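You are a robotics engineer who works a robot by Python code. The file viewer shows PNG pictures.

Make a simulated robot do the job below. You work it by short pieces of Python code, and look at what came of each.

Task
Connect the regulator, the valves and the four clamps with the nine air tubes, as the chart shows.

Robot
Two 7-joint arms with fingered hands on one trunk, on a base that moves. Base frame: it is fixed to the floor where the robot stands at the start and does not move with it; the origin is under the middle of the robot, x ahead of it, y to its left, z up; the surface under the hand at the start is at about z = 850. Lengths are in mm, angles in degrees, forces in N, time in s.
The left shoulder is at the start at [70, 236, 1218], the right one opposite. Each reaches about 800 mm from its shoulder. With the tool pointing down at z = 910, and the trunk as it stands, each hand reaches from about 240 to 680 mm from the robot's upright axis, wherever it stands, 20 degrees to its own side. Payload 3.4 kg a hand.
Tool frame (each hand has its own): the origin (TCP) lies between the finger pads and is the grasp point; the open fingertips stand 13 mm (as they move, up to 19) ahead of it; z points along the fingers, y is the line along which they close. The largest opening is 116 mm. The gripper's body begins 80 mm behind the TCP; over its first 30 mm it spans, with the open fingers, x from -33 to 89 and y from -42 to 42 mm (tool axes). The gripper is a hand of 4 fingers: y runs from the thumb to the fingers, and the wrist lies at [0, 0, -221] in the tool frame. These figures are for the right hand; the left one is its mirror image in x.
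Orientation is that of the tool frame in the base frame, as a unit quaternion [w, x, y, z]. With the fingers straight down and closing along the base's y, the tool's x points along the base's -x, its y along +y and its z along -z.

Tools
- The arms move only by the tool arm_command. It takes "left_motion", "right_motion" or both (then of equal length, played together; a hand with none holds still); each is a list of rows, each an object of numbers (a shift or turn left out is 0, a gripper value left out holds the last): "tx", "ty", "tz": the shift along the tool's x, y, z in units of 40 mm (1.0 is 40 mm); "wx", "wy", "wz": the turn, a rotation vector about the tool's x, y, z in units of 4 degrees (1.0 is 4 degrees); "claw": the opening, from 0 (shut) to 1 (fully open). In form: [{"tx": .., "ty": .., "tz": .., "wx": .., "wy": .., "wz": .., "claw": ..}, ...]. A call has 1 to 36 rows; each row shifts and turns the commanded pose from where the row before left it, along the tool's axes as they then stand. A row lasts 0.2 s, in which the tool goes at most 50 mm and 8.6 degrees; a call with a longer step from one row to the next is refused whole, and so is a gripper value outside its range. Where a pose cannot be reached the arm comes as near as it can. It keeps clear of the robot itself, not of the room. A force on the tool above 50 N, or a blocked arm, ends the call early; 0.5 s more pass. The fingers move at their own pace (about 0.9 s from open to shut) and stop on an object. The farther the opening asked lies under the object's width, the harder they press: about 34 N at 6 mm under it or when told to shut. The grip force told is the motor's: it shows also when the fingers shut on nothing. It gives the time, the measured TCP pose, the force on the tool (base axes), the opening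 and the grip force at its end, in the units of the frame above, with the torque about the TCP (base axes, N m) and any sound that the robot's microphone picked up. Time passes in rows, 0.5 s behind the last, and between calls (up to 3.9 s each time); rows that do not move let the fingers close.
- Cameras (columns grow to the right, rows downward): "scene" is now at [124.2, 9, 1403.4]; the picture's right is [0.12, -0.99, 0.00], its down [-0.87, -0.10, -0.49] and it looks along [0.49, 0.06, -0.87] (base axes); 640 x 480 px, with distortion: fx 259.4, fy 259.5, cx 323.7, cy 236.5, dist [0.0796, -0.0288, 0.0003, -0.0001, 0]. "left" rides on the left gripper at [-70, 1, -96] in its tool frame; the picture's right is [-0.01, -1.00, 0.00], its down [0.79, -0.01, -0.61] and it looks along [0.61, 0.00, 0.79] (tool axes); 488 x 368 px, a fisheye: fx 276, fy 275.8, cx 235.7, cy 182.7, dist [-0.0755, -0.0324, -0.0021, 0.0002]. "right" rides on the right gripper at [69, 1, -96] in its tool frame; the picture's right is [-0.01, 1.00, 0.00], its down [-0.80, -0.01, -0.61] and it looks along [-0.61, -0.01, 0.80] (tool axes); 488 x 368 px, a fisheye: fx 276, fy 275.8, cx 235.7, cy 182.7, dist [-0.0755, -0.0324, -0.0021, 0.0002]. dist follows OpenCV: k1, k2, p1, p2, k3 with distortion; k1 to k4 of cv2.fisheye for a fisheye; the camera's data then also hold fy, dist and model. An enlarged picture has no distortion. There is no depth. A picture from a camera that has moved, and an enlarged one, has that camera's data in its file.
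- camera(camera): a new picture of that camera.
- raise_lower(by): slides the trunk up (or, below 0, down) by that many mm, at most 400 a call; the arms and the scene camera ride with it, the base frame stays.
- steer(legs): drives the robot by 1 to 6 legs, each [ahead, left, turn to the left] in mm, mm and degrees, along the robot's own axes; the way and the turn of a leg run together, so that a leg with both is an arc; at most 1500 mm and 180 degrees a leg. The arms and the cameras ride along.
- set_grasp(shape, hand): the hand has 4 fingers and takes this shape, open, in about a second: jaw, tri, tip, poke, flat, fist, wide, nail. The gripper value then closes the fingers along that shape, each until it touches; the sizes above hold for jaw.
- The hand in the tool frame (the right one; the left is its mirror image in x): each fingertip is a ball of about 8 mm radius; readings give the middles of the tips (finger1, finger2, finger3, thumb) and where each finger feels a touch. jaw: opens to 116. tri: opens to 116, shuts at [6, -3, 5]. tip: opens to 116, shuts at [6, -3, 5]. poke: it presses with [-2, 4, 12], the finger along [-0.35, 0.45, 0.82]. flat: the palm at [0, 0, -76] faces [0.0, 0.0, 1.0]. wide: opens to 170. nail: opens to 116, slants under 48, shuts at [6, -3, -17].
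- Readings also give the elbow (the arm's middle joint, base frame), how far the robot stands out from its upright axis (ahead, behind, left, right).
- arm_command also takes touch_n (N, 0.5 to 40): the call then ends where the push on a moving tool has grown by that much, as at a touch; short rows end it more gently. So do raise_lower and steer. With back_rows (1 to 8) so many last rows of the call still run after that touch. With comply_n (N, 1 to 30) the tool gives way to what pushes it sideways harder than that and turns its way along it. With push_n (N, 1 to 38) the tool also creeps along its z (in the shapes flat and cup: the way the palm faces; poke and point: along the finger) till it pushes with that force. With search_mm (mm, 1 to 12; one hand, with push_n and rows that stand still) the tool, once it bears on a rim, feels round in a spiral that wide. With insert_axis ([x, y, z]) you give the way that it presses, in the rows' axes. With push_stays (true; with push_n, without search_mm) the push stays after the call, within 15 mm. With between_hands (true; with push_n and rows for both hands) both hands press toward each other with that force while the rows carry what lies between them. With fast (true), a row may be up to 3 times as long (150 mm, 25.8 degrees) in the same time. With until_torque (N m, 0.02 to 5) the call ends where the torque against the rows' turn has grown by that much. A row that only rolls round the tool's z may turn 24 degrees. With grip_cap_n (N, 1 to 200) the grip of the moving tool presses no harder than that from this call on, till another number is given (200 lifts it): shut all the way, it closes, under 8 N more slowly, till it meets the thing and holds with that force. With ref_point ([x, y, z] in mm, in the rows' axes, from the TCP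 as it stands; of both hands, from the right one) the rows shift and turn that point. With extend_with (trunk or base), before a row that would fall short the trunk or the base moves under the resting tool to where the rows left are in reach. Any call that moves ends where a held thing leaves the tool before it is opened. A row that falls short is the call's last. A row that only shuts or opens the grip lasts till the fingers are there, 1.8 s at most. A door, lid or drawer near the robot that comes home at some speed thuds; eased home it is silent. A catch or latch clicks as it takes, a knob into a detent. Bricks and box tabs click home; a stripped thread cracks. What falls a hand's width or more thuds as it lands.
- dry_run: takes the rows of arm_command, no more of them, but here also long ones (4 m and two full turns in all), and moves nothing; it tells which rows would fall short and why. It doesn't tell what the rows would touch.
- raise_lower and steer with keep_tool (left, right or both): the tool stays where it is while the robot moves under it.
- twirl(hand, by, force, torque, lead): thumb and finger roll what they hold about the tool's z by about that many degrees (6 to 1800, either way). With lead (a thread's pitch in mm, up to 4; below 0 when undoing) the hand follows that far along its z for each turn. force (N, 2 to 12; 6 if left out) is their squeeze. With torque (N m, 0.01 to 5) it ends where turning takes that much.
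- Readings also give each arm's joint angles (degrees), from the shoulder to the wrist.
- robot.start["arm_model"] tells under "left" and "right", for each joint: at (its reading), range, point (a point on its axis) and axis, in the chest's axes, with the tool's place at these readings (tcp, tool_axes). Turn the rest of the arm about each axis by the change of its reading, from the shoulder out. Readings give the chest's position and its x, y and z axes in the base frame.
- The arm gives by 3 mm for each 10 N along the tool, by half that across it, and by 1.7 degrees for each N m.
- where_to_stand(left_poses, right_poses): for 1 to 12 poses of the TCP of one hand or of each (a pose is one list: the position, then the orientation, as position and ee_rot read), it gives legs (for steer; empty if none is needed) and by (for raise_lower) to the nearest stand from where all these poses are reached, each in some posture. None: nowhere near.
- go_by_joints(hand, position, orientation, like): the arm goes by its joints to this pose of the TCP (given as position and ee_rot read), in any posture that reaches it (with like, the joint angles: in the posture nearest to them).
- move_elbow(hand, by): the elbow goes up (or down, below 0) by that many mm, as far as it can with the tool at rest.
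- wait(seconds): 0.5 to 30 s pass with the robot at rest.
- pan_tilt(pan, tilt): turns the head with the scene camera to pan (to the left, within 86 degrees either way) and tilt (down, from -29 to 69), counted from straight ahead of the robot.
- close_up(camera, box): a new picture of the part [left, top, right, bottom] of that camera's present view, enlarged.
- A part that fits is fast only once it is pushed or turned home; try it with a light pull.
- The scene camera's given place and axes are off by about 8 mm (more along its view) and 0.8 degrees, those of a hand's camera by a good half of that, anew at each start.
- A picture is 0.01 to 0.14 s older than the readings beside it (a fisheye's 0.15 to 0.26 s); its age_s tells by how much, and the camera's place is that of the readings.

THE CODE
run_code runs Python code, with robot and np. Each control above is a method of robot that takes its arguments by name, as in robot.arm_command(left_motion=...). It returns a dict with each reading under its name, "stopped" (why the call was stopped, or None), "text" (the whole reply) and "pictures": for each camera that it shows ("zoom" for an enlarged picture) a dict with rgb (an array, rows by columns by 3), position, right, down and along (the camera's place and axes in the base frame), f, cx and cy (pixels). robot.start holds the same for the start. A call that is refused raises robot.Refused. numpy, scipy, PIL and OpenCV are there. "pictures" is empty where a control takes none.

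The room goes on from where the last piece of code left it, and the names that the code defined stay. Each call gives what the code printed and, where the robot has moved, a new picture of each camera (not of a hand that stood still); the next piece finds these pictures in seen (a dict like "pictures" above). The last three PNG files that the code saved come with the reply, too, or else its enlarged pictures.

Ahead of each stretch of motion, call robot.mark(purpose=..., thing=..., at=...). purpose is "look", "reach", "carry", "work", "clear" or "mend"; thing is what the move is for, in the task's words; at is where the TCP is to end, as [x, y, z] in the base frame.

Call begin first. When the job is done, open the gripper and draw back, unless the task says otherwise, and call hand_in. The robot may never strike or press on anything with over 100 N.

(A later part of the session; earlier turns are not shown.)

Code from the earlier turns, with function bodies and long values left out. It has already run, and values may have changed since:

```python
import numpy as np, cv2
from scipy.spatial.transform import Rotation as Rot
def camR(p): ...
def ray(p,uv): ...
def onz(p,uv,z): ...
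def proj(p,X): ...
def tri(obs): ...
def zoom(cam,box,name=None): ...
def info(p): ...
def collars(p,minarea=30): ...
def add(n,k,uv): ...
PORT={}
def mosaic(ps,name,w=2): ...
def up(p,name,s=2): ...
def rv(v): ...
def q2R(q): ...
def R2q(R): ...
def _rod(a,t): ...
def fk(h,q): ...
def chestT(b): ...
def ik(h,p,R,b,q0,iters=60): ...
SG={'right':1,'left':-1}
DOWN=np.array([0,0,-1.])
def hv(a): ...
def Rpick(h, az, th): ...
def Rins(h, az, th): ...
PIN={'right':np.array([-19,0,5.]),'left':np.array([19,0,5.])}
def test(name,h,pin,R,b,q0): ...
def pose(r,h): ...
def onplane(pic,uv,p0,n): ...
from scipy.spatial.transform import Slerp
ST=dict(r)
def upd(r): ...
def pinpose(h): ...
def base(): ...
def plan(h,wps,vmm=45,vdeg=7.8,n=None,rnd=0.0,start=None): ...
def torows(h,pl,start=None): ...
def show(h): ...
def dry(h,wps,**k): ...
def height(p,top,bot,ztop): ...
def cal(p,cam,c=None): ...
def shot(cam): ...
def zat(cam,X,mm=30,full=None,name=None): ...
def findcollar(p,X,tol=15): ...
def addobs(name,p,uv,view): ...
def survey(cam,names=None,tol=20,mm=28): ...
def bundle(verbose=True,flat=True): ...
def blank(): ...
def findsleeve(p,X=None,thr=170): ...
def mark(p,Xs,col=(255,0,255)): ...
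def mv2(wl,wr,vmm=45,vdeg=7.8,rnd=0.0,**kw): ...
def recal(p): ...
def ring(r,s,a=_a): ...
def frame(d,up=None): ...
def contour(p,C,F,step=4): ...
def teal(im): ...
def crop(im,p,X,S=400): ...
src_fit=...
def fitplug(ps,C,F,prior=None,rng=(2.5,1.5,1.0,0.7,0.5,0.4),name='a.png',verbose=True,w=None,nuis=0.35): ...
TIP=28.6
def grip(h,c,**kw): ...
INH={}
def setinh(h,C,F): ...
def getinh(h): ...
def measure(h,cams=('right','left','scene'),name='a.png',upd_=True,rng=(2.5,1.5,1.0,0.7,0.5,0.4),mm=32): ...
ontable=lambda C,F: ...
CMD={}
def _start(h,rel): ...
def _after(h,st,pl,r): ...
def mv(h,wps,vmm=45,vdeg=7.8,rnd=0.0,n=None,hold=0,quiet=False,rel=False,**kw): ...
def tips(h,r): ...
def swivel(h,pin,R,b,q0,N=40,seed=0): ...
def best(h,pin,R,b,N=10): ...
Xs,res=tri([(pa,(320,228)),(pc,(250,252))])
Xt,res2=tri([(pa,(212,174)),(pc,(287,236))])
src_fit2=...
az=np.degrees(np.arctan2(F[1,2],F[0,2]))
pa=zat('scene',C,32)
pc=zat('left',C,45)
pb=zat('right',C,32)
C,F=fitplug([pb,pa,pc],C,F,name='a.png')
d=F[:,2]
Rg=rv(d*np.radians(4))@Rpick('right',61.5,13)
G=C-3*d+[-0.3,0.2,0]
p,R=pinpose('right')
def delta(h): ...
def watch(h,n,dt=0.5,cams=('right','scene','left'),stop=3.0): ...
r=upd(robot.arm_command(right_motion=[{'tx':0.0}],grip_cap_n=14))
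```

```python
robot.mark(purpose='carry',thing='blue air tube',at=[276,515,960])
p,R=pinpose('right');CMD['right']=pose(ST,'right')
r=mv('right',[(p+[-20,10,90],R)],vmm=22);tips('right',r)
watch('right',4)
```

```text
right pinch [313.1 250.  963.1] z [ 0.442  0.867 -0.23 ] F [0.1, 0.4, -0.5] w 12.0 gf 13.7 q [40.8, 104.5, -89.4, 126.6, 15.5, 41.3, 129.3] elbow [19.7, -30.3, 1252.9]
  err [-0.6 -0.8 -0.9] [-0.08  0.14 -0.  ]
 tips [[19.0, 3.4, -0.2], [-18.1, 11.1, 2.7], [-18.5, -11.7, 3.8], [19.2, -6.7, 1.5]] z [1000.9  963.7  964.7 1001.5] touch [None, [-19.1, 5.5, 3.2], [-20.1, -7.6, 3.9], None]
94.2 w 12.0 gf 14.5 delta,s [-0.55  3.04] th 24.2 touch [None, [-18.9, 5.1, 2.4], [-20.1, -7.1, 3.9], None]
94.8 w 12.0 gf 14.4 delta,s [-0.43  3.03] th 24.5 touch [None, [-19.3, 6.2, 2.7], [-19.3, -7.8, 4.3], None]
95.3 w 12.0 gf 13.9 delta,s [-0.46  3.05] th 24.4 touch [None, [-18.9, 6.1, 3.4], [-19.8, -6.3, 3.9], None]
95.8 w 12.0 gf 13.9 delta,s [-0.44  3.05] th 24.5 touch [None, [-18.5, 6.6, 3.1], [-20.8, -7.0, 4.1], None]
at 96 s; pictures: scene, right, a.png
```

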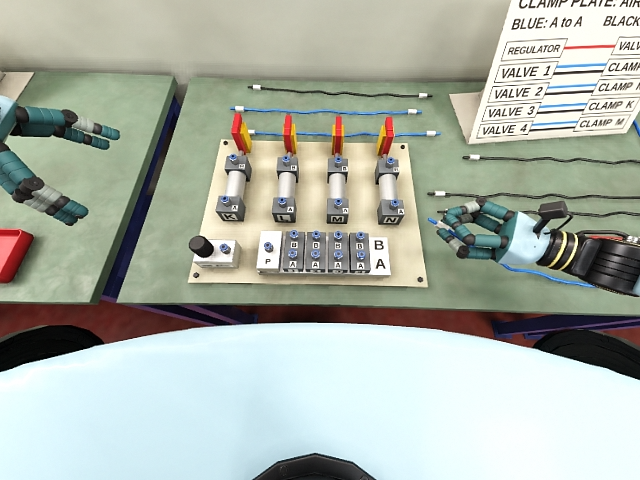

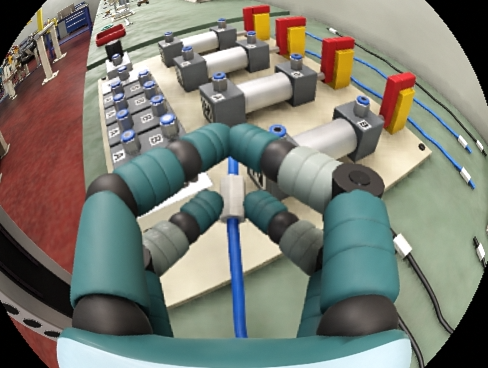

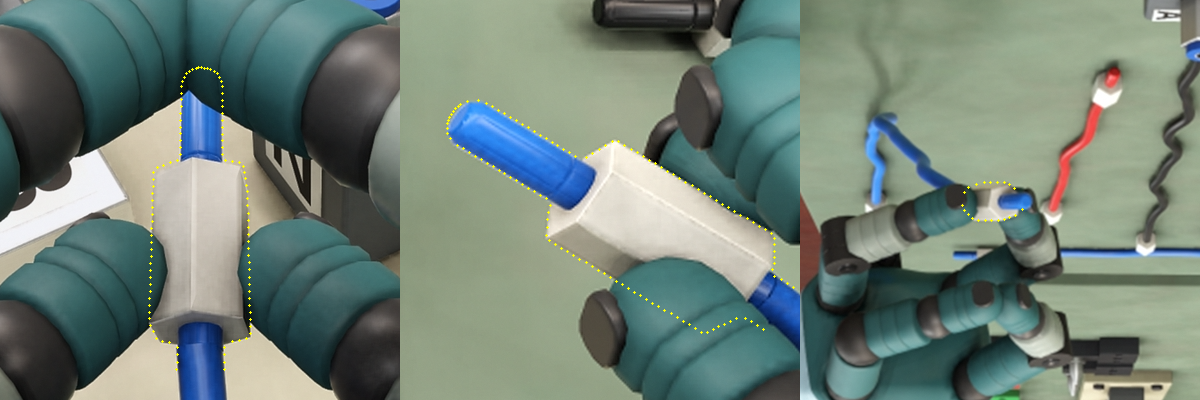

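```python
def align(a,b):
    a=a/np.linalg.norm(a);b=b/np.linalg.norm(b);v=np.cross(a,b);s=np.linalg.norm(v)
    return np.eye(3) if s<1e-9 else rv(v/s*np.arctan2(s,a@b))
def inspose(h,port,az,gap):
    """pinch point and tool axes that put the held tip upright, gap mm over the port"""
    c,Fh=INH[h];d=Fh[:,2];th=np.degrees(np.arctan2(d[0]*SG[h],d[2]));R=Rins(h,az,th);R=align(R@d,DOWN)@R
    P=PORT[port] if isinstance(port,str) else np.array(port)
    tcp=P+[0,0,gap]-R@(c+d*TIP);return tcp+R@PIN[h],R
def lowest(h,pl):
    pts=np.array([[19,0,5],[-19,0,5],[19,48,-33],[19,-48,-33],[-19,48,-33],[-19,-48,-33],[89,0,-85],[0,0,-221]])*[SG[h],1,1]
    return np.array([(p+pts@R.T)[:,2] for p,R,_ in pl])
Ph,Rh=inspose('right','1A',45,14);p,R=pinpose('right')
Rmid=Slerp([0,1],Rot.from_matrix([R,Rh]))(0.55).as_matrix();print(Rmid.round(2))
W=[((305,400,1030),Rmid),(Ph+[0,-10,45],Rh),(Ph,Rh)]
pl=plan('right',W,rnd=1.0);print(lowest('right',pl).min(0).round())
q=ST['right_joint angles']
for p_,R_,_ in pl[::3]+pl[-1:]:
    q,e,P=ik('right',p_,R_,base(),q);print(q.round(),round(e,3),P[5].round())
dry('right',W,rnd=1.0);
```

```text
[[-0.94  0.33 -0.01]
 [ 0.22  0.66  0.72]
 [ 0.24  0.67 -0.7 ]]
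[ 956.  966.  990.  991.  974.  976. 1009. 1037.]
[ 41. 104. -88. 127.  13.  41. 129.] 0.002 [ 217.   59. 1037.]
[ 41. 102. -80. 131.  -5.  38. 131.] 0.001 [ 245.   89. 1068.]
[ 40.  98. -69. 136. -27.  37. 140.] 0.0 [ 267.  129. 1106.]
[ 42.  90. -59. 140. -52.  41. 154.] 0.0 [ 282.  177. 1147.]
[ 48.  77. -55. 142. -74.  53. 164.] 0.011 [ 288.  233. 1186.]
[ 55.  60. -59. 142. -90.  68. 166.] 0.041 [ 285.  295. 1208.]
[  63.   44.  -66.  142. -103.   80.  165.] 0.046 [ 260.  360. 1220.]
[  70.   30.  -76.  142. -115.   90.  162.] 0.016 [ 219.  414. 1220.]
[  71.   20.  -89.  139. -129.   91.  159.] 0.0 [ 192.  452. 1179.]
[  70.   20.  -90.  138. -131.   91.  159.] 0.001 [ 191.  455. 1170.]
26 rows
right hand would fall short: row 16 (row 16: joint 4 at its end (1 is at the shoulder); short by 11.0 mm and 7.0 degrees; another posture of the arm reaches the last pose; with extend_with the robot looks for a place from which the rows are in reach)
right fingertips at the last pose, as now bent (base frame): [[245.0, 511.0, 962.0], [265.0, 541.0, 975.0], [282.0, 525.0, 974.0], [253.0, 503.0, 961.0]]
at 96 s; pictures: scene
```

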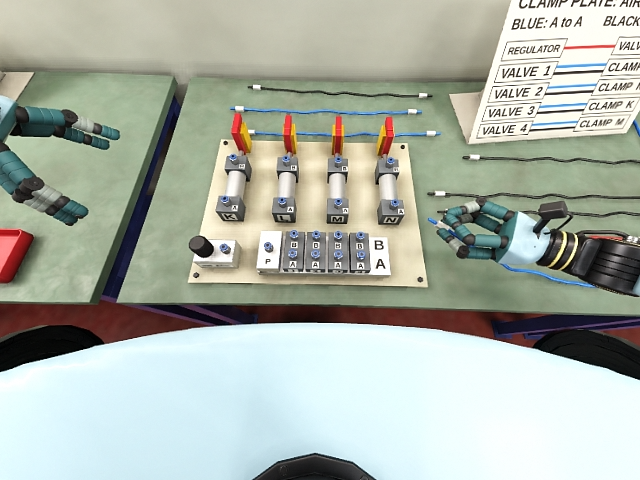

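```python
W=[((365,410,1005),Rmid),(Ph+[25,0,30],Rh),(Ph,Rh)]
pl=plan('right',W,rnd=1.0);print(lowest('right',pl).min(0).round())
d=dry('right',W,rnd=1.0)
if 'every row is in reach' in d['text']:
    robot.mark(purpose='carry',thing='blue air tube',at=(Ph-Rh@PIN['right']).round(1).tolist())
    r=mv('right',W,rnd=1.0,hold=1);tips('right',r)
    C,F=getinh('right');mosaic([p for p in [zat(c,C+F[:,2]*20,45) for c in('right','left','scene')]],'a.png',3)
```

```text
[ 956.  965.  990.  991.  973.  973. 1009. 1036.]
26 rows
every row is in reach
right fingertips at the last pose, as now bent (base frame): [[245.0, 511.0, 961.0], [265.0, 541.0, 975.0], [282.0, 525.0, 974.0], [253.0, 503.0, 961.0]]
right pinch [272.9 532.9 972.6] z [ 0.298  0.294 -0.908] F [0.9, 0.5, 0.6] w 8.4 gf 0.0 q [78.1, 20.2, -94.8, 138.8, -127.9, 85.5, 163.1] elbow [310.8, 173.1, 1162.9]
  err [-2.6 -1.3  0.5] [0.34 0.02 0.34]
 tips [[18.5, 11.6, 4.2], [-18.2, 11.4, 4.9], [-18.5, -11.7, 3.8], [19.1, -12.3, 3.8]] z [957.6 972.3 973.6 957.8] touch None
at 103 s; pictures: scene, right, a.png
```

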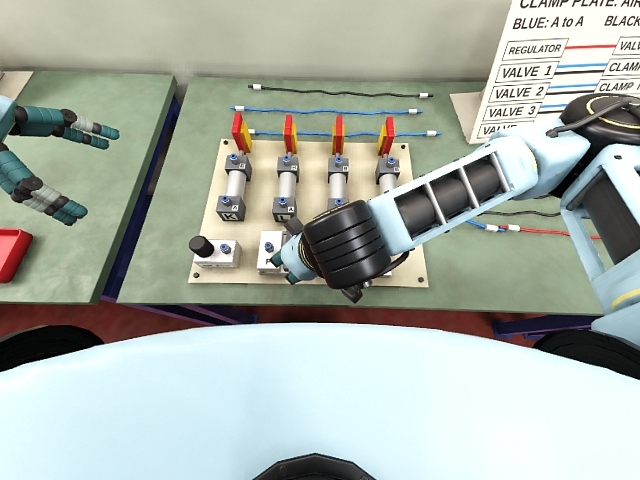

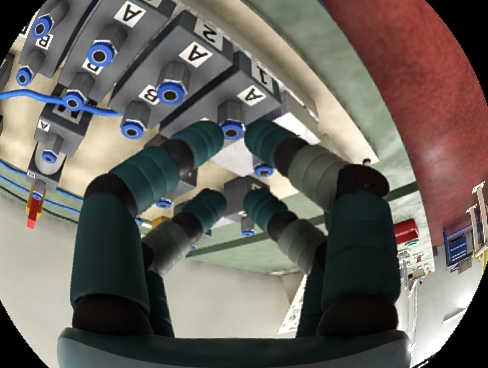

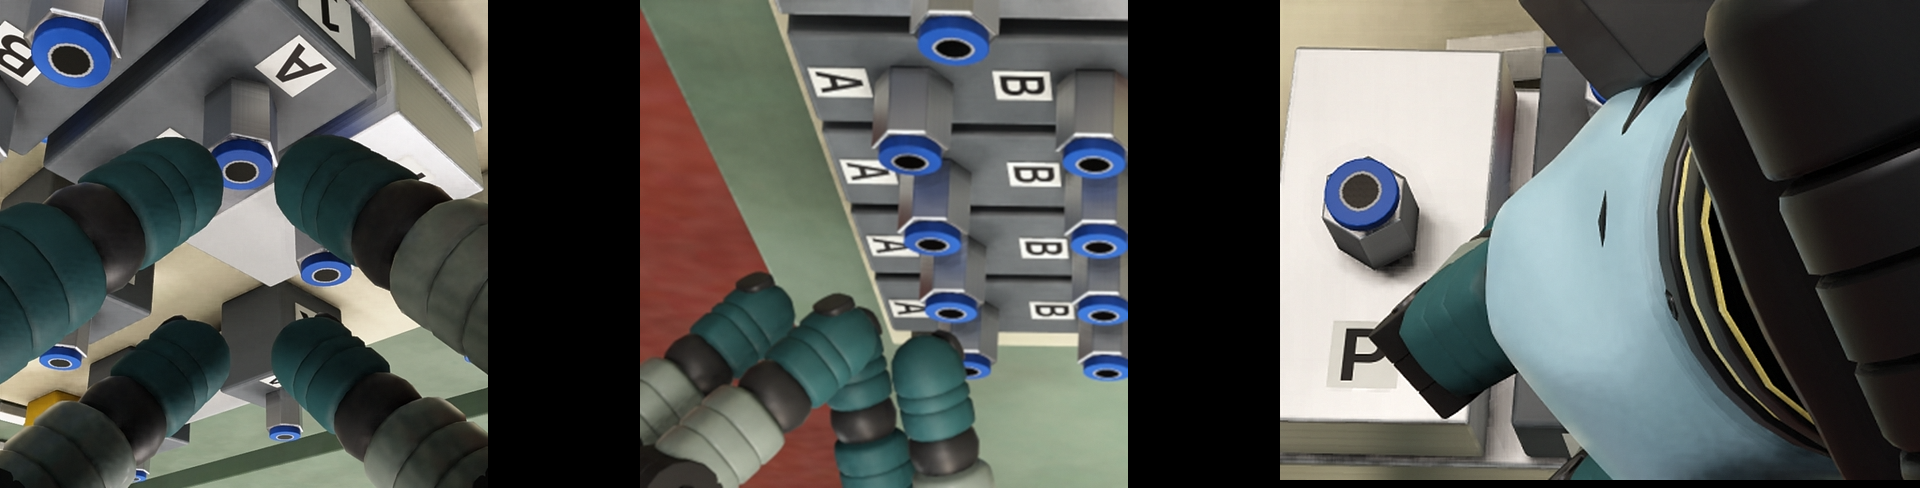

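```python
l=shot('left');up(l,'a.png')
zoom('left',[160,70,330,230],'b.png');zoom('right',[0,40,150,190],'c.png');
```

```text
at 103 s; pictures: a.png, b.png, c.png
```

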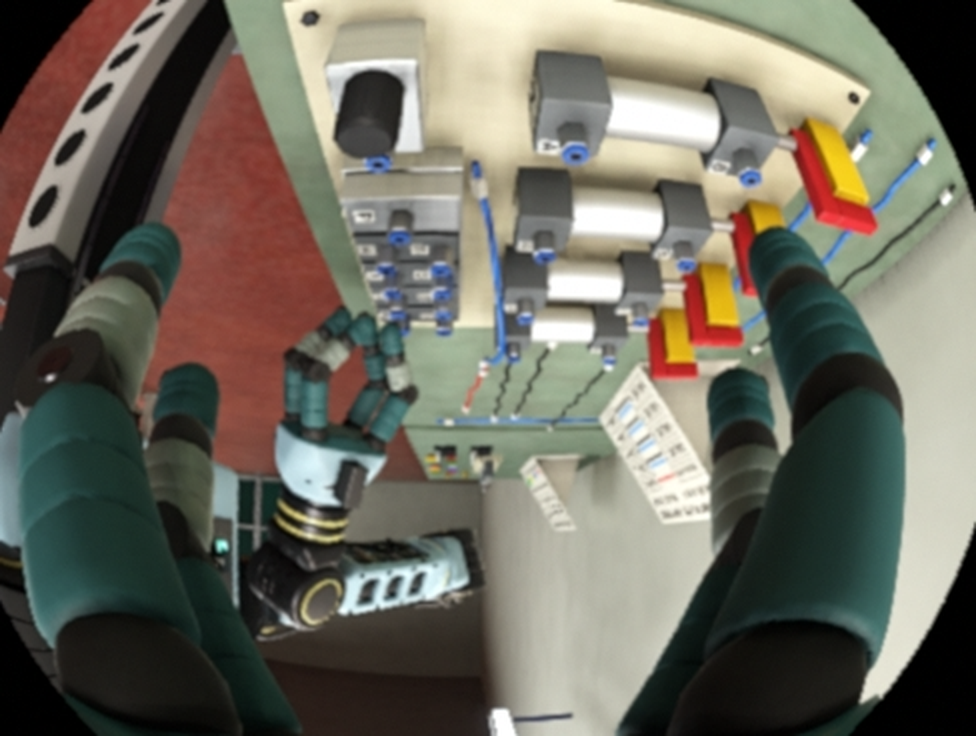

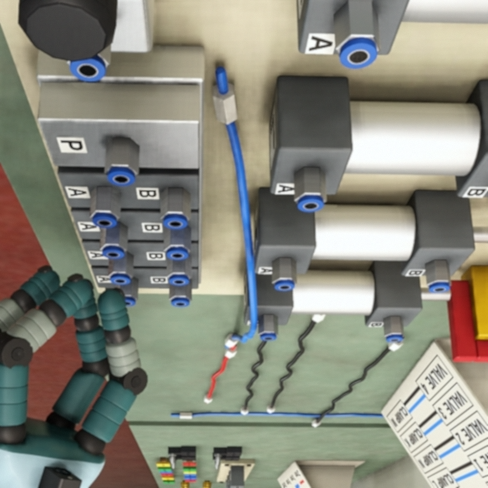

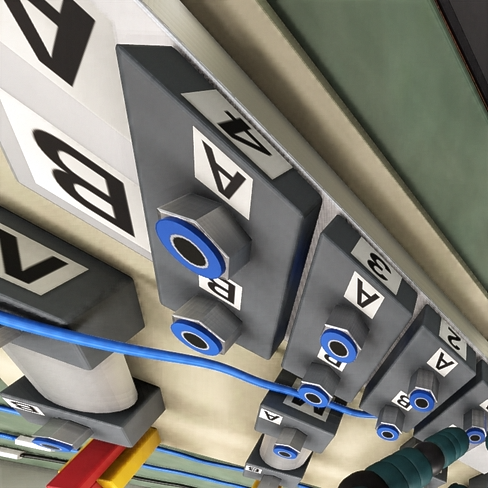

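```python
s=shot('scene');X=onz(s,(492,228),858);print(X)
pa=zat('scene',X,70,name='a.png')
Rg=Rpick('right',-90,50);Pm=X+[0,25,110]
p,R=pinpose('right')
W=[(p+[30,-30,50],R),((380,300,1020),Slerp([0,1],Rot.from_matrix([R,Rg]))(0.6).as_matrix()),(Pm,Rg,0.17)]
d=dry('right',W,rnd=0.8)
if 'every row is in reach' in d['text']:
    robot.mark(purpose='mend',thing='blue air tube',at=(Pm-Rg@PIN['right']).round(1).tolist())
    r=mv('right',W,rnd=0.8,hold=1)
    pa=zat('scene',X,70,name='a.png');pb=zat('right',X,70,name='b.png')
```

```text
[361.61850013  89.30364924 858.        ]
14 rows
every row is in reach
right fingertips at the last pose, as now bent (base frame): [[349.0, 86.0, 993.0], [349.0, 115.0, 968.0], [373.0, 116.0, 969.0], [373.0, 86.0, 994.0]]
right pinch [362.4 113.9 967.1] z [ 0.006 -0.64  -0.769] F [-0.3, -0.6, 0.1] w 20.0 gf 0.2 q [98.2, 65.1, -113.1, 125.5, -116.7, 109.7, 58.8] elbow [185.6, 3.5, 1233.0]
  err [ 0.8 -0.5 -0.9] [ 0.23 -0.12  0.39]
at 106 s; pictures: scene, right, a.png, b.png
```

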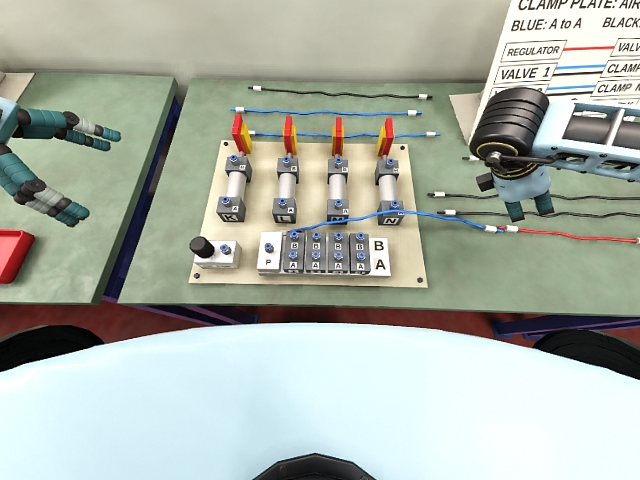

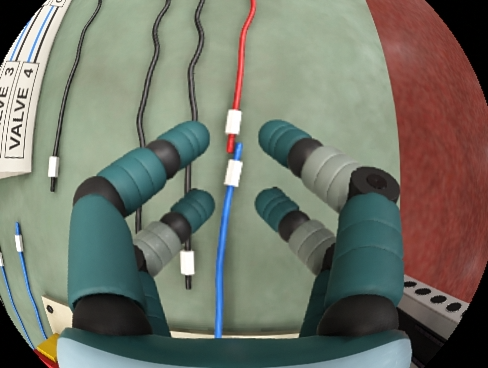

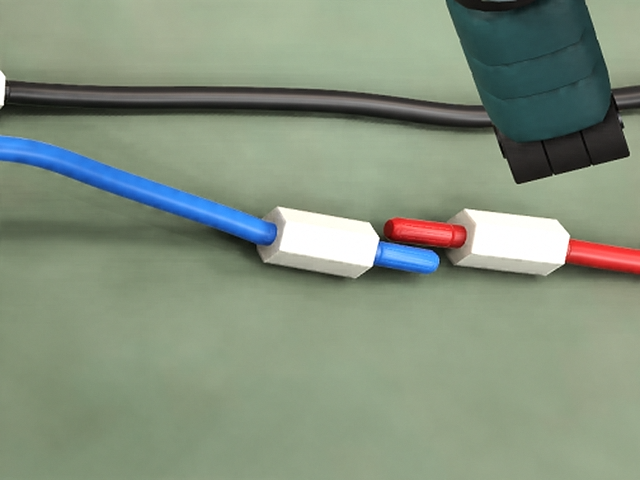

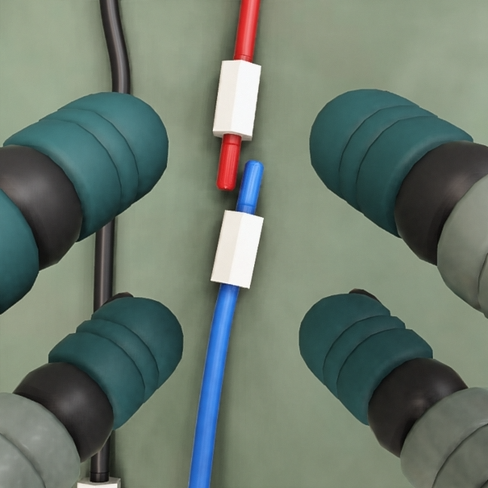

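```python
pa=zat('scene',X,32);pb=zat('right',X,32)
C,F=fitplug([pb,pa],(361.6,89.3,856),frame(hv(-99))@rv([0,0,0.4]),prior=lambda C,F:np.array([(C[2]-856)/1.5,F[2,2]/0.1]),rng=(4,3,2,1.2,0.7,0.5))
def Rtop(h,az,pitch=0):   # hand straight down, pair without camera toward the tip
    return Rpick(h,az+180,90-pitch)
def Rhor(h,az,pitch=0):   # hand level, fingers toward az, camera on top
    return Rpick(h,az,pitch)
az=np.degrees(np.arctan2(F[1,2],F[0,2]));b=base();q0=[80,50,-90,110,110,-80,10]
PIN['right']=np.array([-19,0,-12.]);PIN['left']=np.array([19,0,-12.])
qa=test('pick','right',C,Rtop('right',az),b,q0)
qb=test('above','right',C+[0,0,120],Rtop('right',az),b,qa)
for n,a in [('1A',45),('1A',90),('4A',45),('4A',90),('LA',90),('MA',90),('MB',90),('1B',60)]:
    test(n+' '+str(a),'right',PORT[n]+[0,0,15],Rhor('right',a),b,[60,50,-80,100,130,-60,-20])
```

```text
plug [363.64  88.99 854.23] d [-0.207 -0.978  0.003] az -101.9 pts [194, 182] inl 0.96 nuis [[-0.3, 0.3], [0.3, 0.3]]
pick           e=0.000 [  75   79 -103  110   77  -65   46] elbow [ 121.  -22. 1196.] wrist [ 364.  106. 1064.]
above          e=0.000 [ 87  86 -94 118  86 -84  44] elbow [  93.  -30. 1219.] wrist [ 364.  106. 1184.]
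1A 45          e=0.001 [-40  15 -38 127  98  -7 -22] elbow [-108.  190. 1003.] wrist [124. 383. 961.]
1A 90          e=0.000 [ 25  47 -74 116 152 -25 -26] elbow [ 141.   59. 1040.] wrist [272. 322. 960.]
4A 45          e=0.000 [-52  38 -16 135 160 -17 -62] elbow [-110.   80. 1066.] wrist [121. 249. 960.]
4A 90          e=0.001 [  7  68 -53 118 161 -46 -34] elbow [  77.   -3. 1102.] wrist [269. 187. 961.]
LA 90          e=0.000 [ 39  32 -73  92 153 -35 -19] elbow [ 208.  117. 1038.] wrist [390. 349. 963.]
MA 90          e=0.001 [ 37  50 -70  96 162 -48 -25] elbow [ 170.   46. 1074.] wrist [388. 229. 963.]
MB 90          e=0.001 [ 49  33 -70  63 161 -63 -21] elbow [ 238.  114. 1072.] wrist [499. 227. 963.]
1B 60          e=0.000 [ -4  37 -53 123 142  -1 -35] elbow [ 45.  94. 992.] wrist [209. 349. 960.]
at 106 s; pictures: a.png
```

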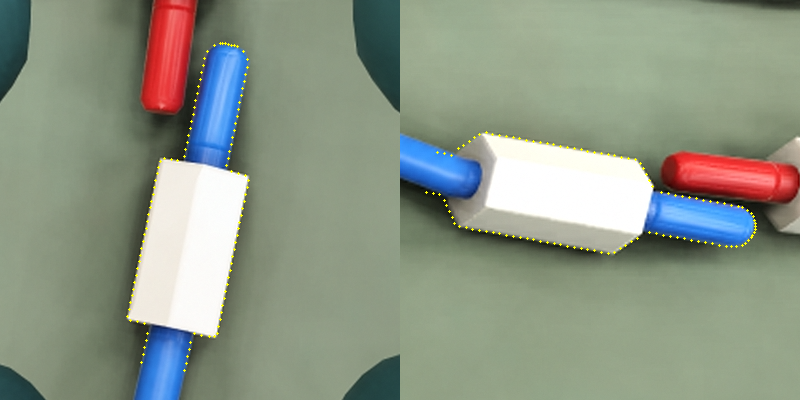

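```python
Rg=Rtop('right',az);G=np.array([C[0],C[1],856.0])-2*F[:,2]
robot.mark(purpose='mend',thing='blue air tube',at=(G-Rg@PIN['right']).round(1).tolist())
upd(robot.set_grasp(shape='nail',hand='right'))
Pm=G+[0,0,130]
try:
    r=upd(robot.go_by_joints(hand='right',position=(Pm-Rg@PIN['right']).tolist(),orientation=R2q(Rg),like=qb.tolist()));show('right');print(r['time'])
    CMD['right']=pose(ST,'right')
    r=mv('right',[(G+[0,0,22],Rg,0.21)],vmm=30,hold=2);tips('right',r)
    pa=zat('scene',C,32);pb=zat('right',C,32)
    C,F=fitplug([pb,pa],C,F,prior=lambda C,F:np.array([(C[2]-856)/1.5,F[2,2]/0.1]))
except robot.Refused as ex: print('refused',ex)
```

```text
right pinch [363.6  89.2 987. ] z [ 0.002  0.001 -1.   ] F [-0.2, -0.6, -0.1] w 115.1 gf 0.1 q [83.2, 86.2, -87.5, 119.1, 87.5, -86.2, 44.1] elbow [95.3, -30.8, 1217.3]
111.6
right pinch [364.2  91.3 877.2] z [-0.003  0.    -1.   ] F [-0.2, 0.4, -0.3] w 23.7 gf 0.1 q [71.1, 80.7, -94.2, 112.7, 78.0, -70.3, 45.8] elbow [115.2, -22.2, 1192.6]
  err [ 0.2  0.4 -0.8] [ 0.02  0.16 -0.39]
 tips [[19.7, 19.6, -16.3], [-19.6, 20.0, -16.2], [-19.8, -19.7, -16.5], [18.4, -19.3, -16.8]] z [881.4 881.3 881.8 882. ] touch None
plug [363.83  85.86 855.34] d [-0.183 -0.982 -0.051] az -100.5 pts [19, 26] inl 0.93 nuis [[0.0, -0.0], [0.0, 0.0]]
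at 114 s; pictures: scene, right, a.png
```

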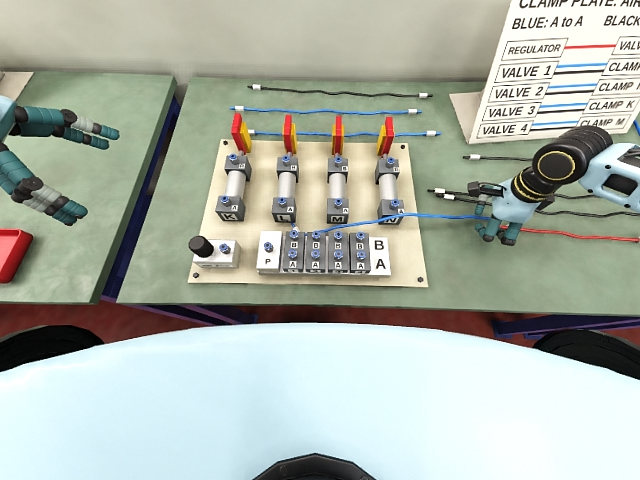

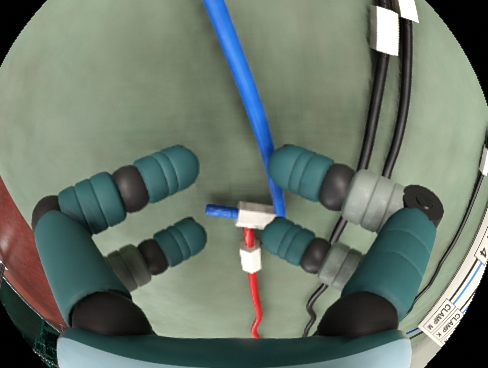

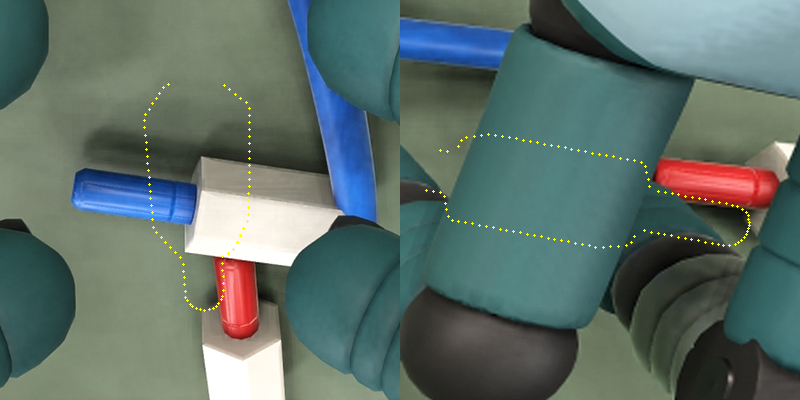

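```python
zoom('scene',[270,170,540,270],'a.png');zoom('right',[170,110,330,290],'b.png');zoom('left',[190,70,300,200],'c.png');
```

```text
at 114 s; pictures: a.png, b.png, c.png
```

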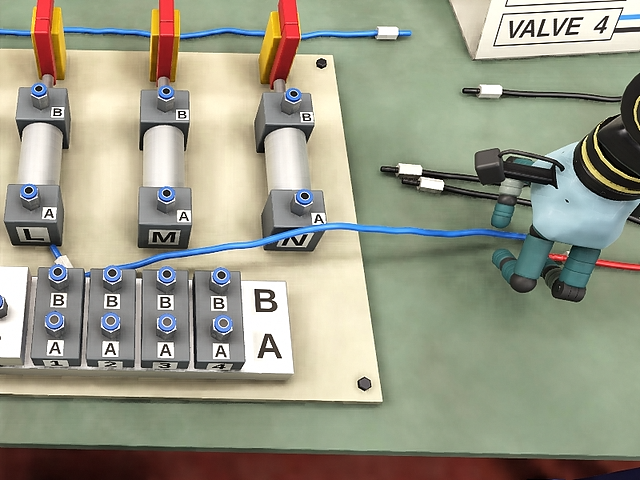

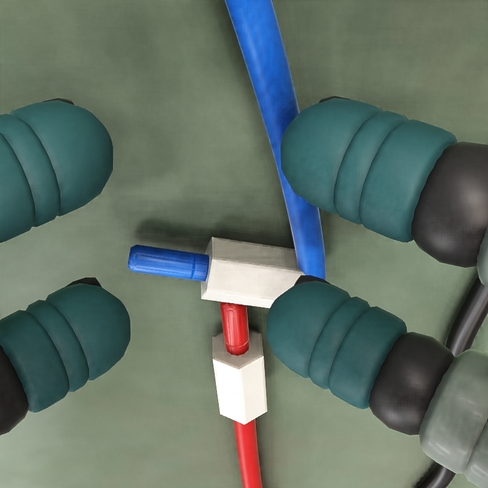

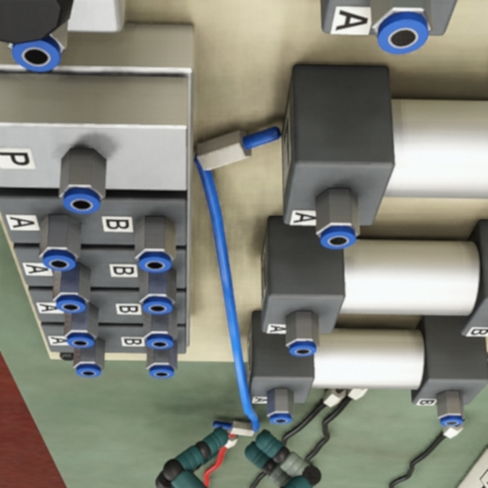

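```python
def bluemask(im):
    im=im.astype(int);return (im[...,2]-im[...,0]>60)&(im[...,2]-im[...,1]>30)
def line3(o1,o2):
    ns=[];ds=[]
    for p,(u1,u2) in(o1,o2):
        r_=ray(p,[u1,u2]);n=np.cross(r_[0],r_[1]);n/=np.linalg.norm(n);ns.append(n);ds.append(n@p['position'])
    d=np.cross(*ns);sn=np.linalg.norm(d);d/=sn;X=np.linalg.lstsq(np.array(ns),np.array(ds),rcond=None)[0];return X,d,sn
pr=cal(zoom('right',[200,0,330,240]),'right');ps=cal(zoom('scene',[420,195,520,245]),'scene');pl_=cal(zoom('left',[225,150,270,200]),'left')
mosaic([pr,ps,pl_],'a.png',3)
m=bluemask(pr['rgb']);print([(round(np.nonzero(m[v])[0].mean(),1),v) for v in range(10,330,30) if m[v].any()])
m=bluemask(ps['rgb']);print([(u,round(np.nonzero(m[:,u])[0].mean(),1)) for u in range(10,640,40) if m[:,u].any()])
```

```text
[(np.float64(127.5), 10), (np.float64(136.5), 40), (np.float64(145.5), 70), (np.float64(155.0), 100), (np.float64(164.0), 130), (np.float64(173.5), 160), (np.float64(183.5), 190), (np.float64(193.0), 220), (np.float64(203.0), 250), (np.float64(212.0), 280), (np.float64(220.0), 310)]
[(10, np.float64(208.5)), (50, np.float64(210.0)), (90, np.float64(213.5)), (130, np.float64(213.5)), (170, np.float64(218.5)), (210, np.float64(221.5)), (250, np.float64(223.0)), (290, np.float64(219.0)), (330, np.float64(218.0)), (370, np.float64(223.0)), (410, np.float64(227.0)), (450, np.float64(225.5))]
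at 114 s; pictures: a.png
```

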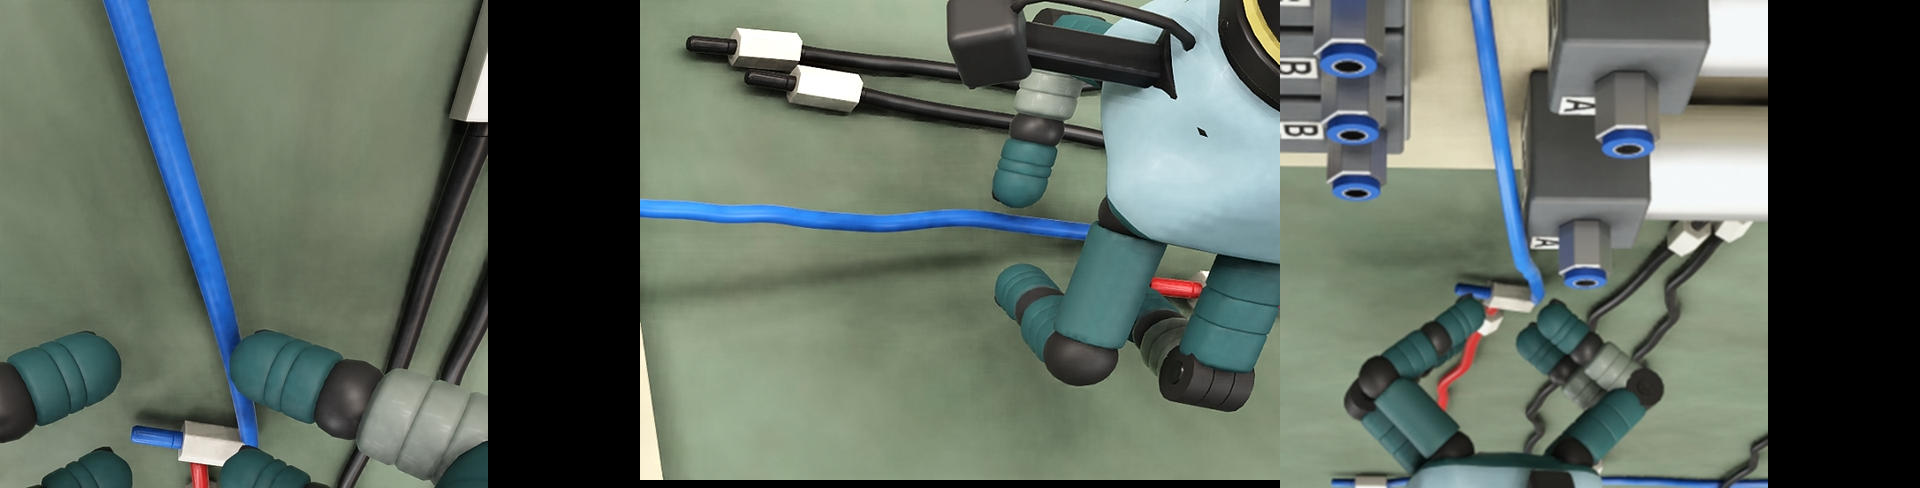

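```python
X_,d_,sn=line3((pr,[(145.5,70),(220,310)]),(ps,[(345,219),(445,230)]));d_=d_*np.sign(d_[1])
print(sn,d_.round(3),[ (X_+d_*(y-X_[1])/d_[1]).round(1) for y in (75,90,130,160)])
pb=zat('right',(365,78,856),34);pc=zat('left',(365,78,856),45)
print(onz(pb,[(244,244)],856))
Xa=onz(pr,(132,434),856);Xb=onz(pr,(212,443),856);print(Xa,Xb)
C,F=fitplug([pb,pc],Xb,frame(Xa-Xb),prior=lambda C,F:np.array([(C[2]-856)/3,F[2,2]/0.2]),rng=(4,3,2,1.2,0.7,0.5));print('pivot',C-14*F[:,2])
```

```text
0.6053785138212913 [-0.082  0.942  0.326] [array([387.7,  75. , 853. ]), array([386.4,  90. , 858.2]), array([383., 130., 872.]), array([380.4, 160. , 882.4])]
[365.1079516   74.99873557 856.        ]
[346.18518273  86.86363128 856.        ] [371.67687381  76.71522079 856.        ]
plug [371.92  75.8  856.65] d [-0.908  0.419  0.017] az 155.2 pts [134, 35] inl 0.85 nuis [[0.2, -0.4], [-0.2, 0.5]]
pivot [384.62782469  69.94234254 856.41973198]
at 114 s; pictures: a.png
```

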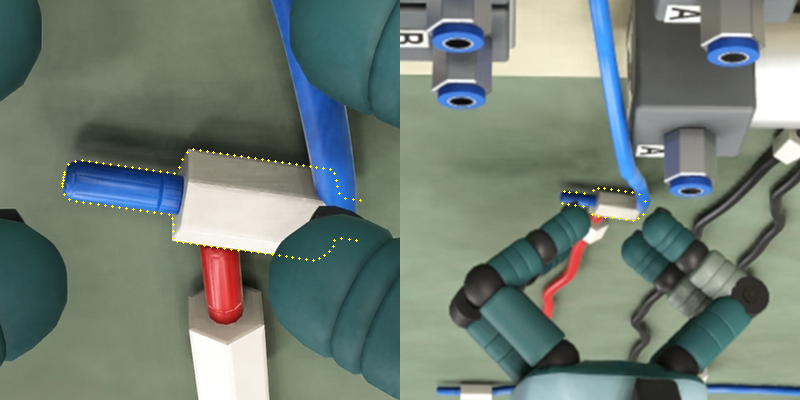

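```python
G=np.array([385.5,100,863.8]);Rg=Rtop('right',-85.2,15)
robot.mark(purpose='mend',thing='blue air tube',at=(G-Rg@PIN['right']).round(1).tolist())
mv('right',[(G+[0,-4,22],Rg,0.16)],vmm=15,vdeg=5,quiet=True)
r=mv('right',[(G,Rg,0.16)],vmm=8,rel=True,hold=1);tips('right',r)
p1=shot('right')
r=grip('right',0.0,grip_cap_n=8);r=upd(robot.wait(seconds=0.5));print(r['right_grip_width'],r['right_grip_force']);tips('right',r)
mosaic([cal(zoom('right',[170,120,310,260]),'right'),zat('scene',G,45),zat('left',G,50)],'a.png',3)
```

```text
right pinch [386.4 100.7 863. ] z [-0.023  0.259 -0.966] F [-1.0, 0.7, -0.3] w 19.2 gf 0.1 q [72.8, 79.1, -97.3, 101.8, 97.3, -62.9, 12.6] elbow [121.9, -22.0, 1192.1]
  err [ 0.9  0.7 -0.8] [ 0.04  0.12 -0.12]
 tips [[19.1, 17.0, -17.3], [-19.1, 17.0, -16.8], [-19.6, -17.1, -16.7], [19.4, -16.8, -18.2]] z [877.9 867.5 867.4 878.9] touch None
right pinch [386.2 100.7 863. ] z [-0.024  0.257 -0.966] F [-0.3, -0.3, 1.0] w 0.0 gf 7.4 q [72.7, 79.1, -97.3, 101.8, 97.3, -62.9, 12.6] elbow [121.9, -22.0, 1192.1]
 tips [[18.7, 9.1, -15.8], [-18.4, 8.0, -17.0], [-19.1, -7.0, -15.8], [18.8, -6.3, -17.2]] touch None
0.0 7.2
 tips [[19.3, 8.0, -16.0], [-19.1, 6.8, -16.7], [-19.1, -7.0, -15.8], [18.8, -6.3, -17.2]] z [876.6 867.4 866.6 877.7] touch None
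at 119 s; pictures: scene, right, a.png
```

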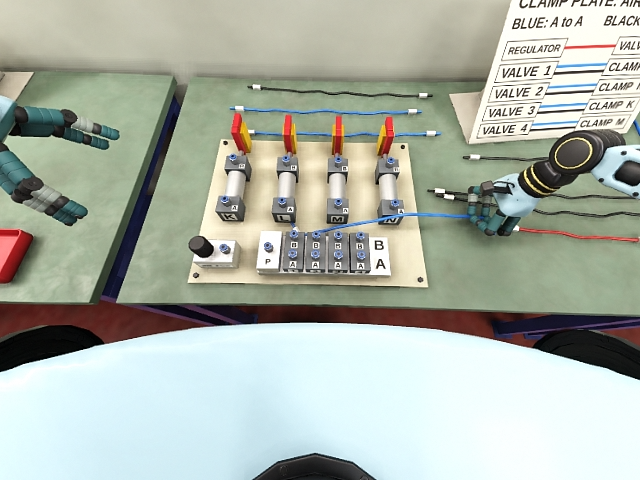

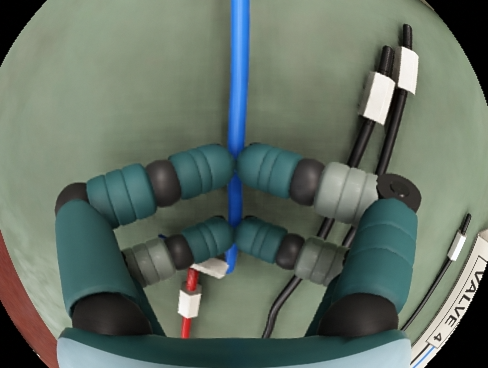

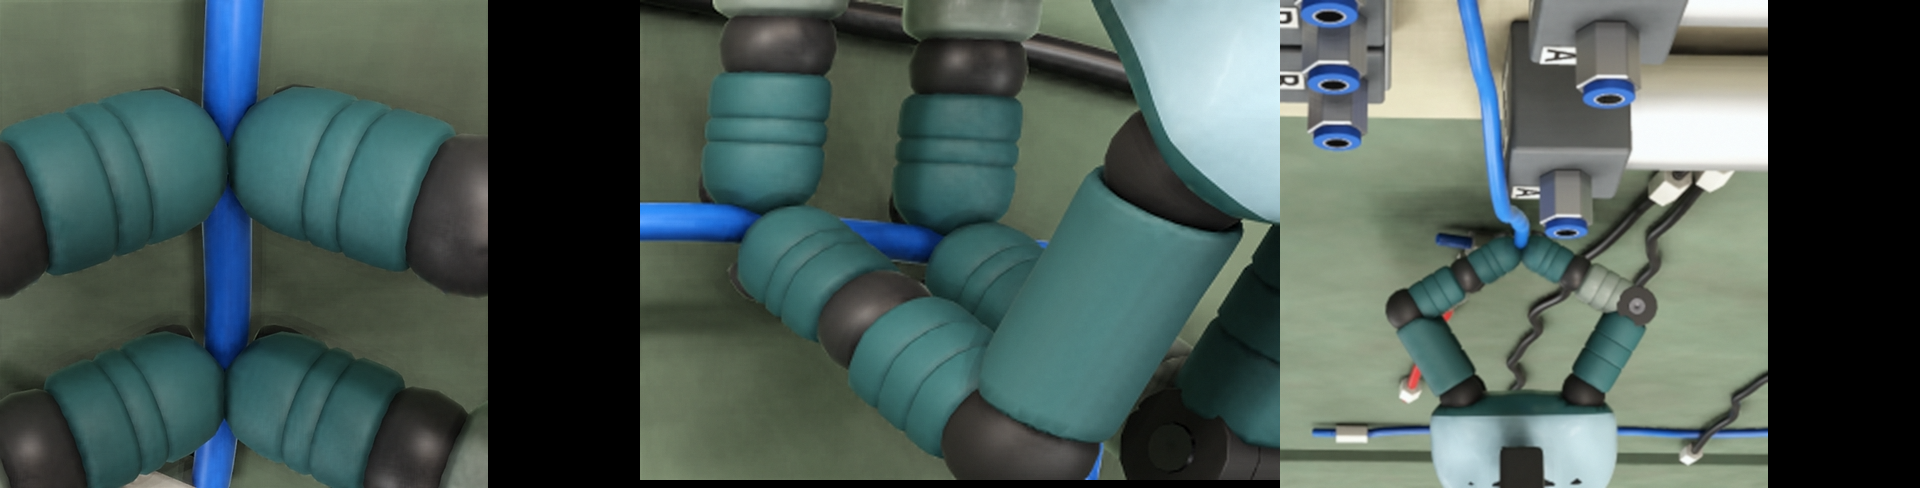

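```python
pr=cal(zoom('right',[170,120,310,260]),'right');ps=zat('scene',G,45)
r_=ray(pr,[(233,30),(222,450)]);n=np.cross(r_[0],r_[1]);n/=np.linalg.norm(n)
m=bluemask(ps['rgb']);p,R=pose(ST,'right')
for u in (20,60,225,245):
    v=np.nonzero(m[:,u])[0];X=onplane(ps,[(u,v.mean())],pr['position'],n)[0];print(u,v.min(),v.max(),X.round(1),((X-p)@R).round(1))
print(proj(ps,p+np.array(ST['right_fingertips'])@R.T).round())
```

```text
20 203 239 [382.  154.9 877. ] [ 37.1   0.2 -11.6]
60 203 239 [382.3 148.3 876.4] [ 30.6   0.  -12.7]
225 221 239 [383.8 119.2 870.7] [  1.   -0.9 -14.8]
245 223 253 [384.1 114.2 867.6] [ -4.6  -1.  -13. ]
[[118. 170.]
 [320. 188.]
 [345. 268.]
 [156. 247.]]
at 119 s; pictures: 671_zoom.png, 673_zoom.png
```

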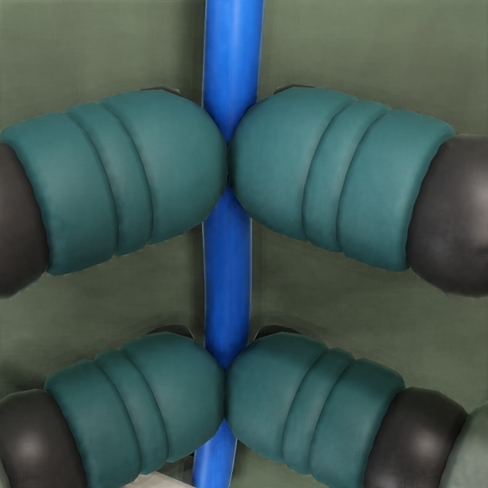

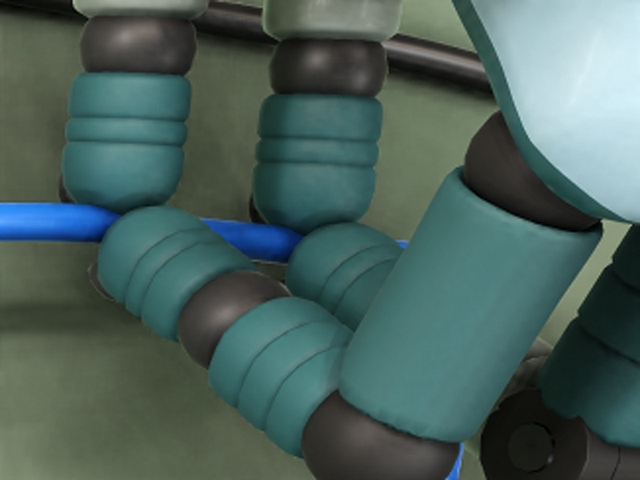

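```python
p,R=pinpose('right')
r=mv('right',[(p+[0,0,40],R)],vmm=10,rel=True,hold=2);tips('right',r)
mosaic([cal(zoom('right',[150,110,330,290]),'right'),zat('scene',G+[0,0,15],70),zat('left',G+[0,0,15],70)],'a.png',3)
```

```text
right pinch [387.  100.3 902.4] z [-0.024  0.257 -0.966] F [0.3, 1.0, -0.1] w 0.0 gf 8.1 q [75.6, 81.9, -93.9, 105.1, 98.3, -68.8, 14.1] elbow [112.5, -23.7, 1203.9]
  err [ 0.8 -0.4 -0.5] [-0. -0.  0.]
 tips [[19.3, 8.0, -16.0], [-19.1, 6.8, -16.7], [-19.1, -7.0, -15.8], [18.8, -6.3, -17.2]] z [916.1 906.9 906.1 917.2] touch None
at 121 s; pictures: scene, right, a.png
```

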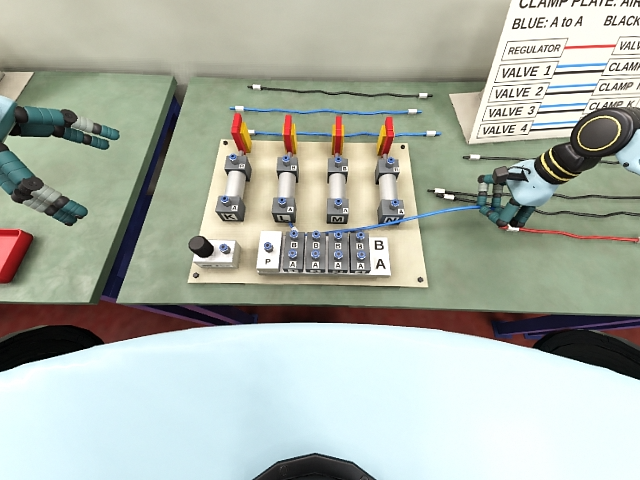

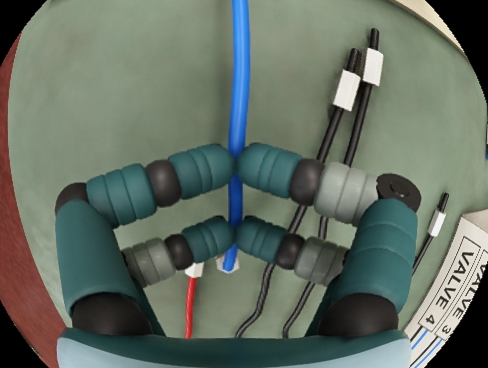

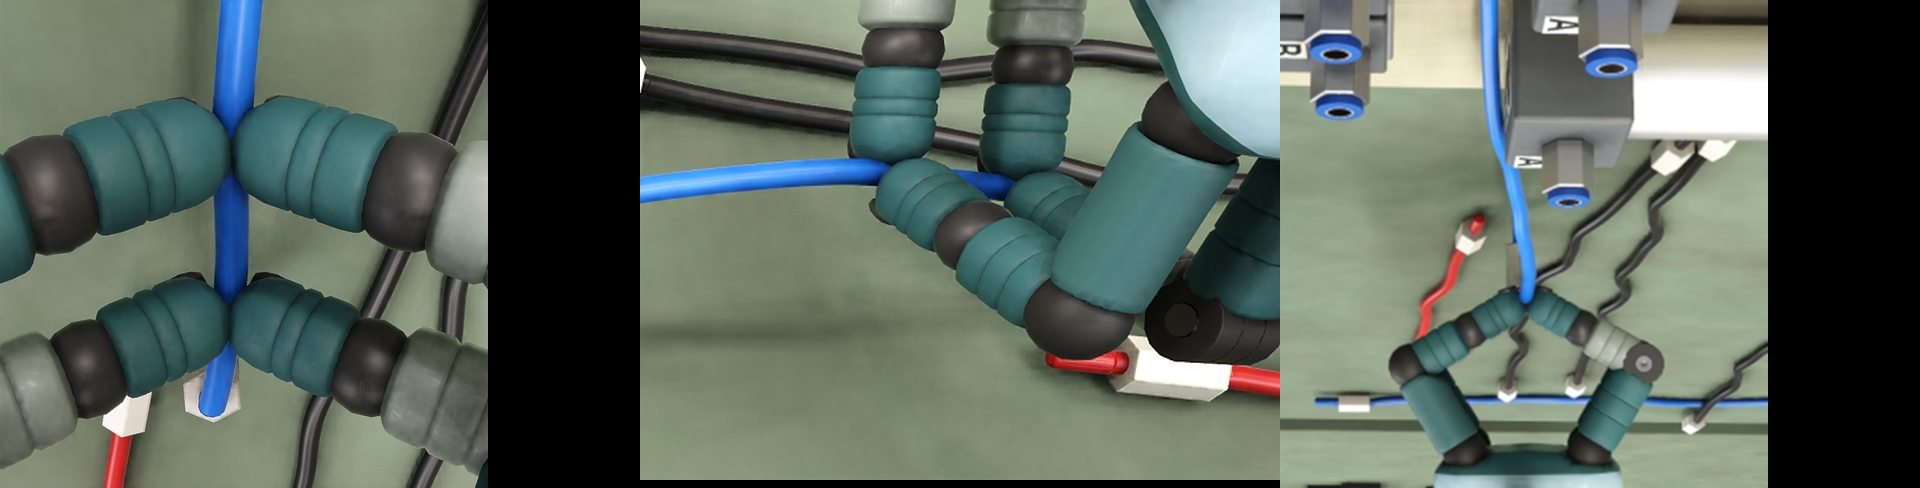

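```python
p,R=pinpose('right')
r=mv('right',[(p+[-10,15,90],R)],vmm=22,rel=True,hold=2);tips('right',r)
p,R=pose(ST,'right');PV=p+R@np.array([-51,0,-12.5])
ps=[zat(c,PV-[0,0,20],45) for c in('right','scene','left')]
mosaic([mark(q,[PV,PV-[0,0,45]]) for q in ps],'a.png',3)
```

```text
right pinch [376.2 117.2 993.1] z [-0.024  0.257 -0.966] F [0.3, -0.5, -0.1] w 0.0 gf 8.2 q [82.1, 86.3, -85.5, 113.5, 102.2, -81.7, 20.6] elbow [95.2, -29.6, 1214.4]
  err [-0.8  1.9  0.7] [-0. -0.  0.]
 tips [[19.3, 8.0, -16.0], [-19.1, 6.8, -16.7], [-19.1, -7.0, -15.8], [18.8, -6.3, -17.2]] z [1006.8  997.6  996.8 1007.9] touch None
at 123 s; pictures: scene, right, a.png
```

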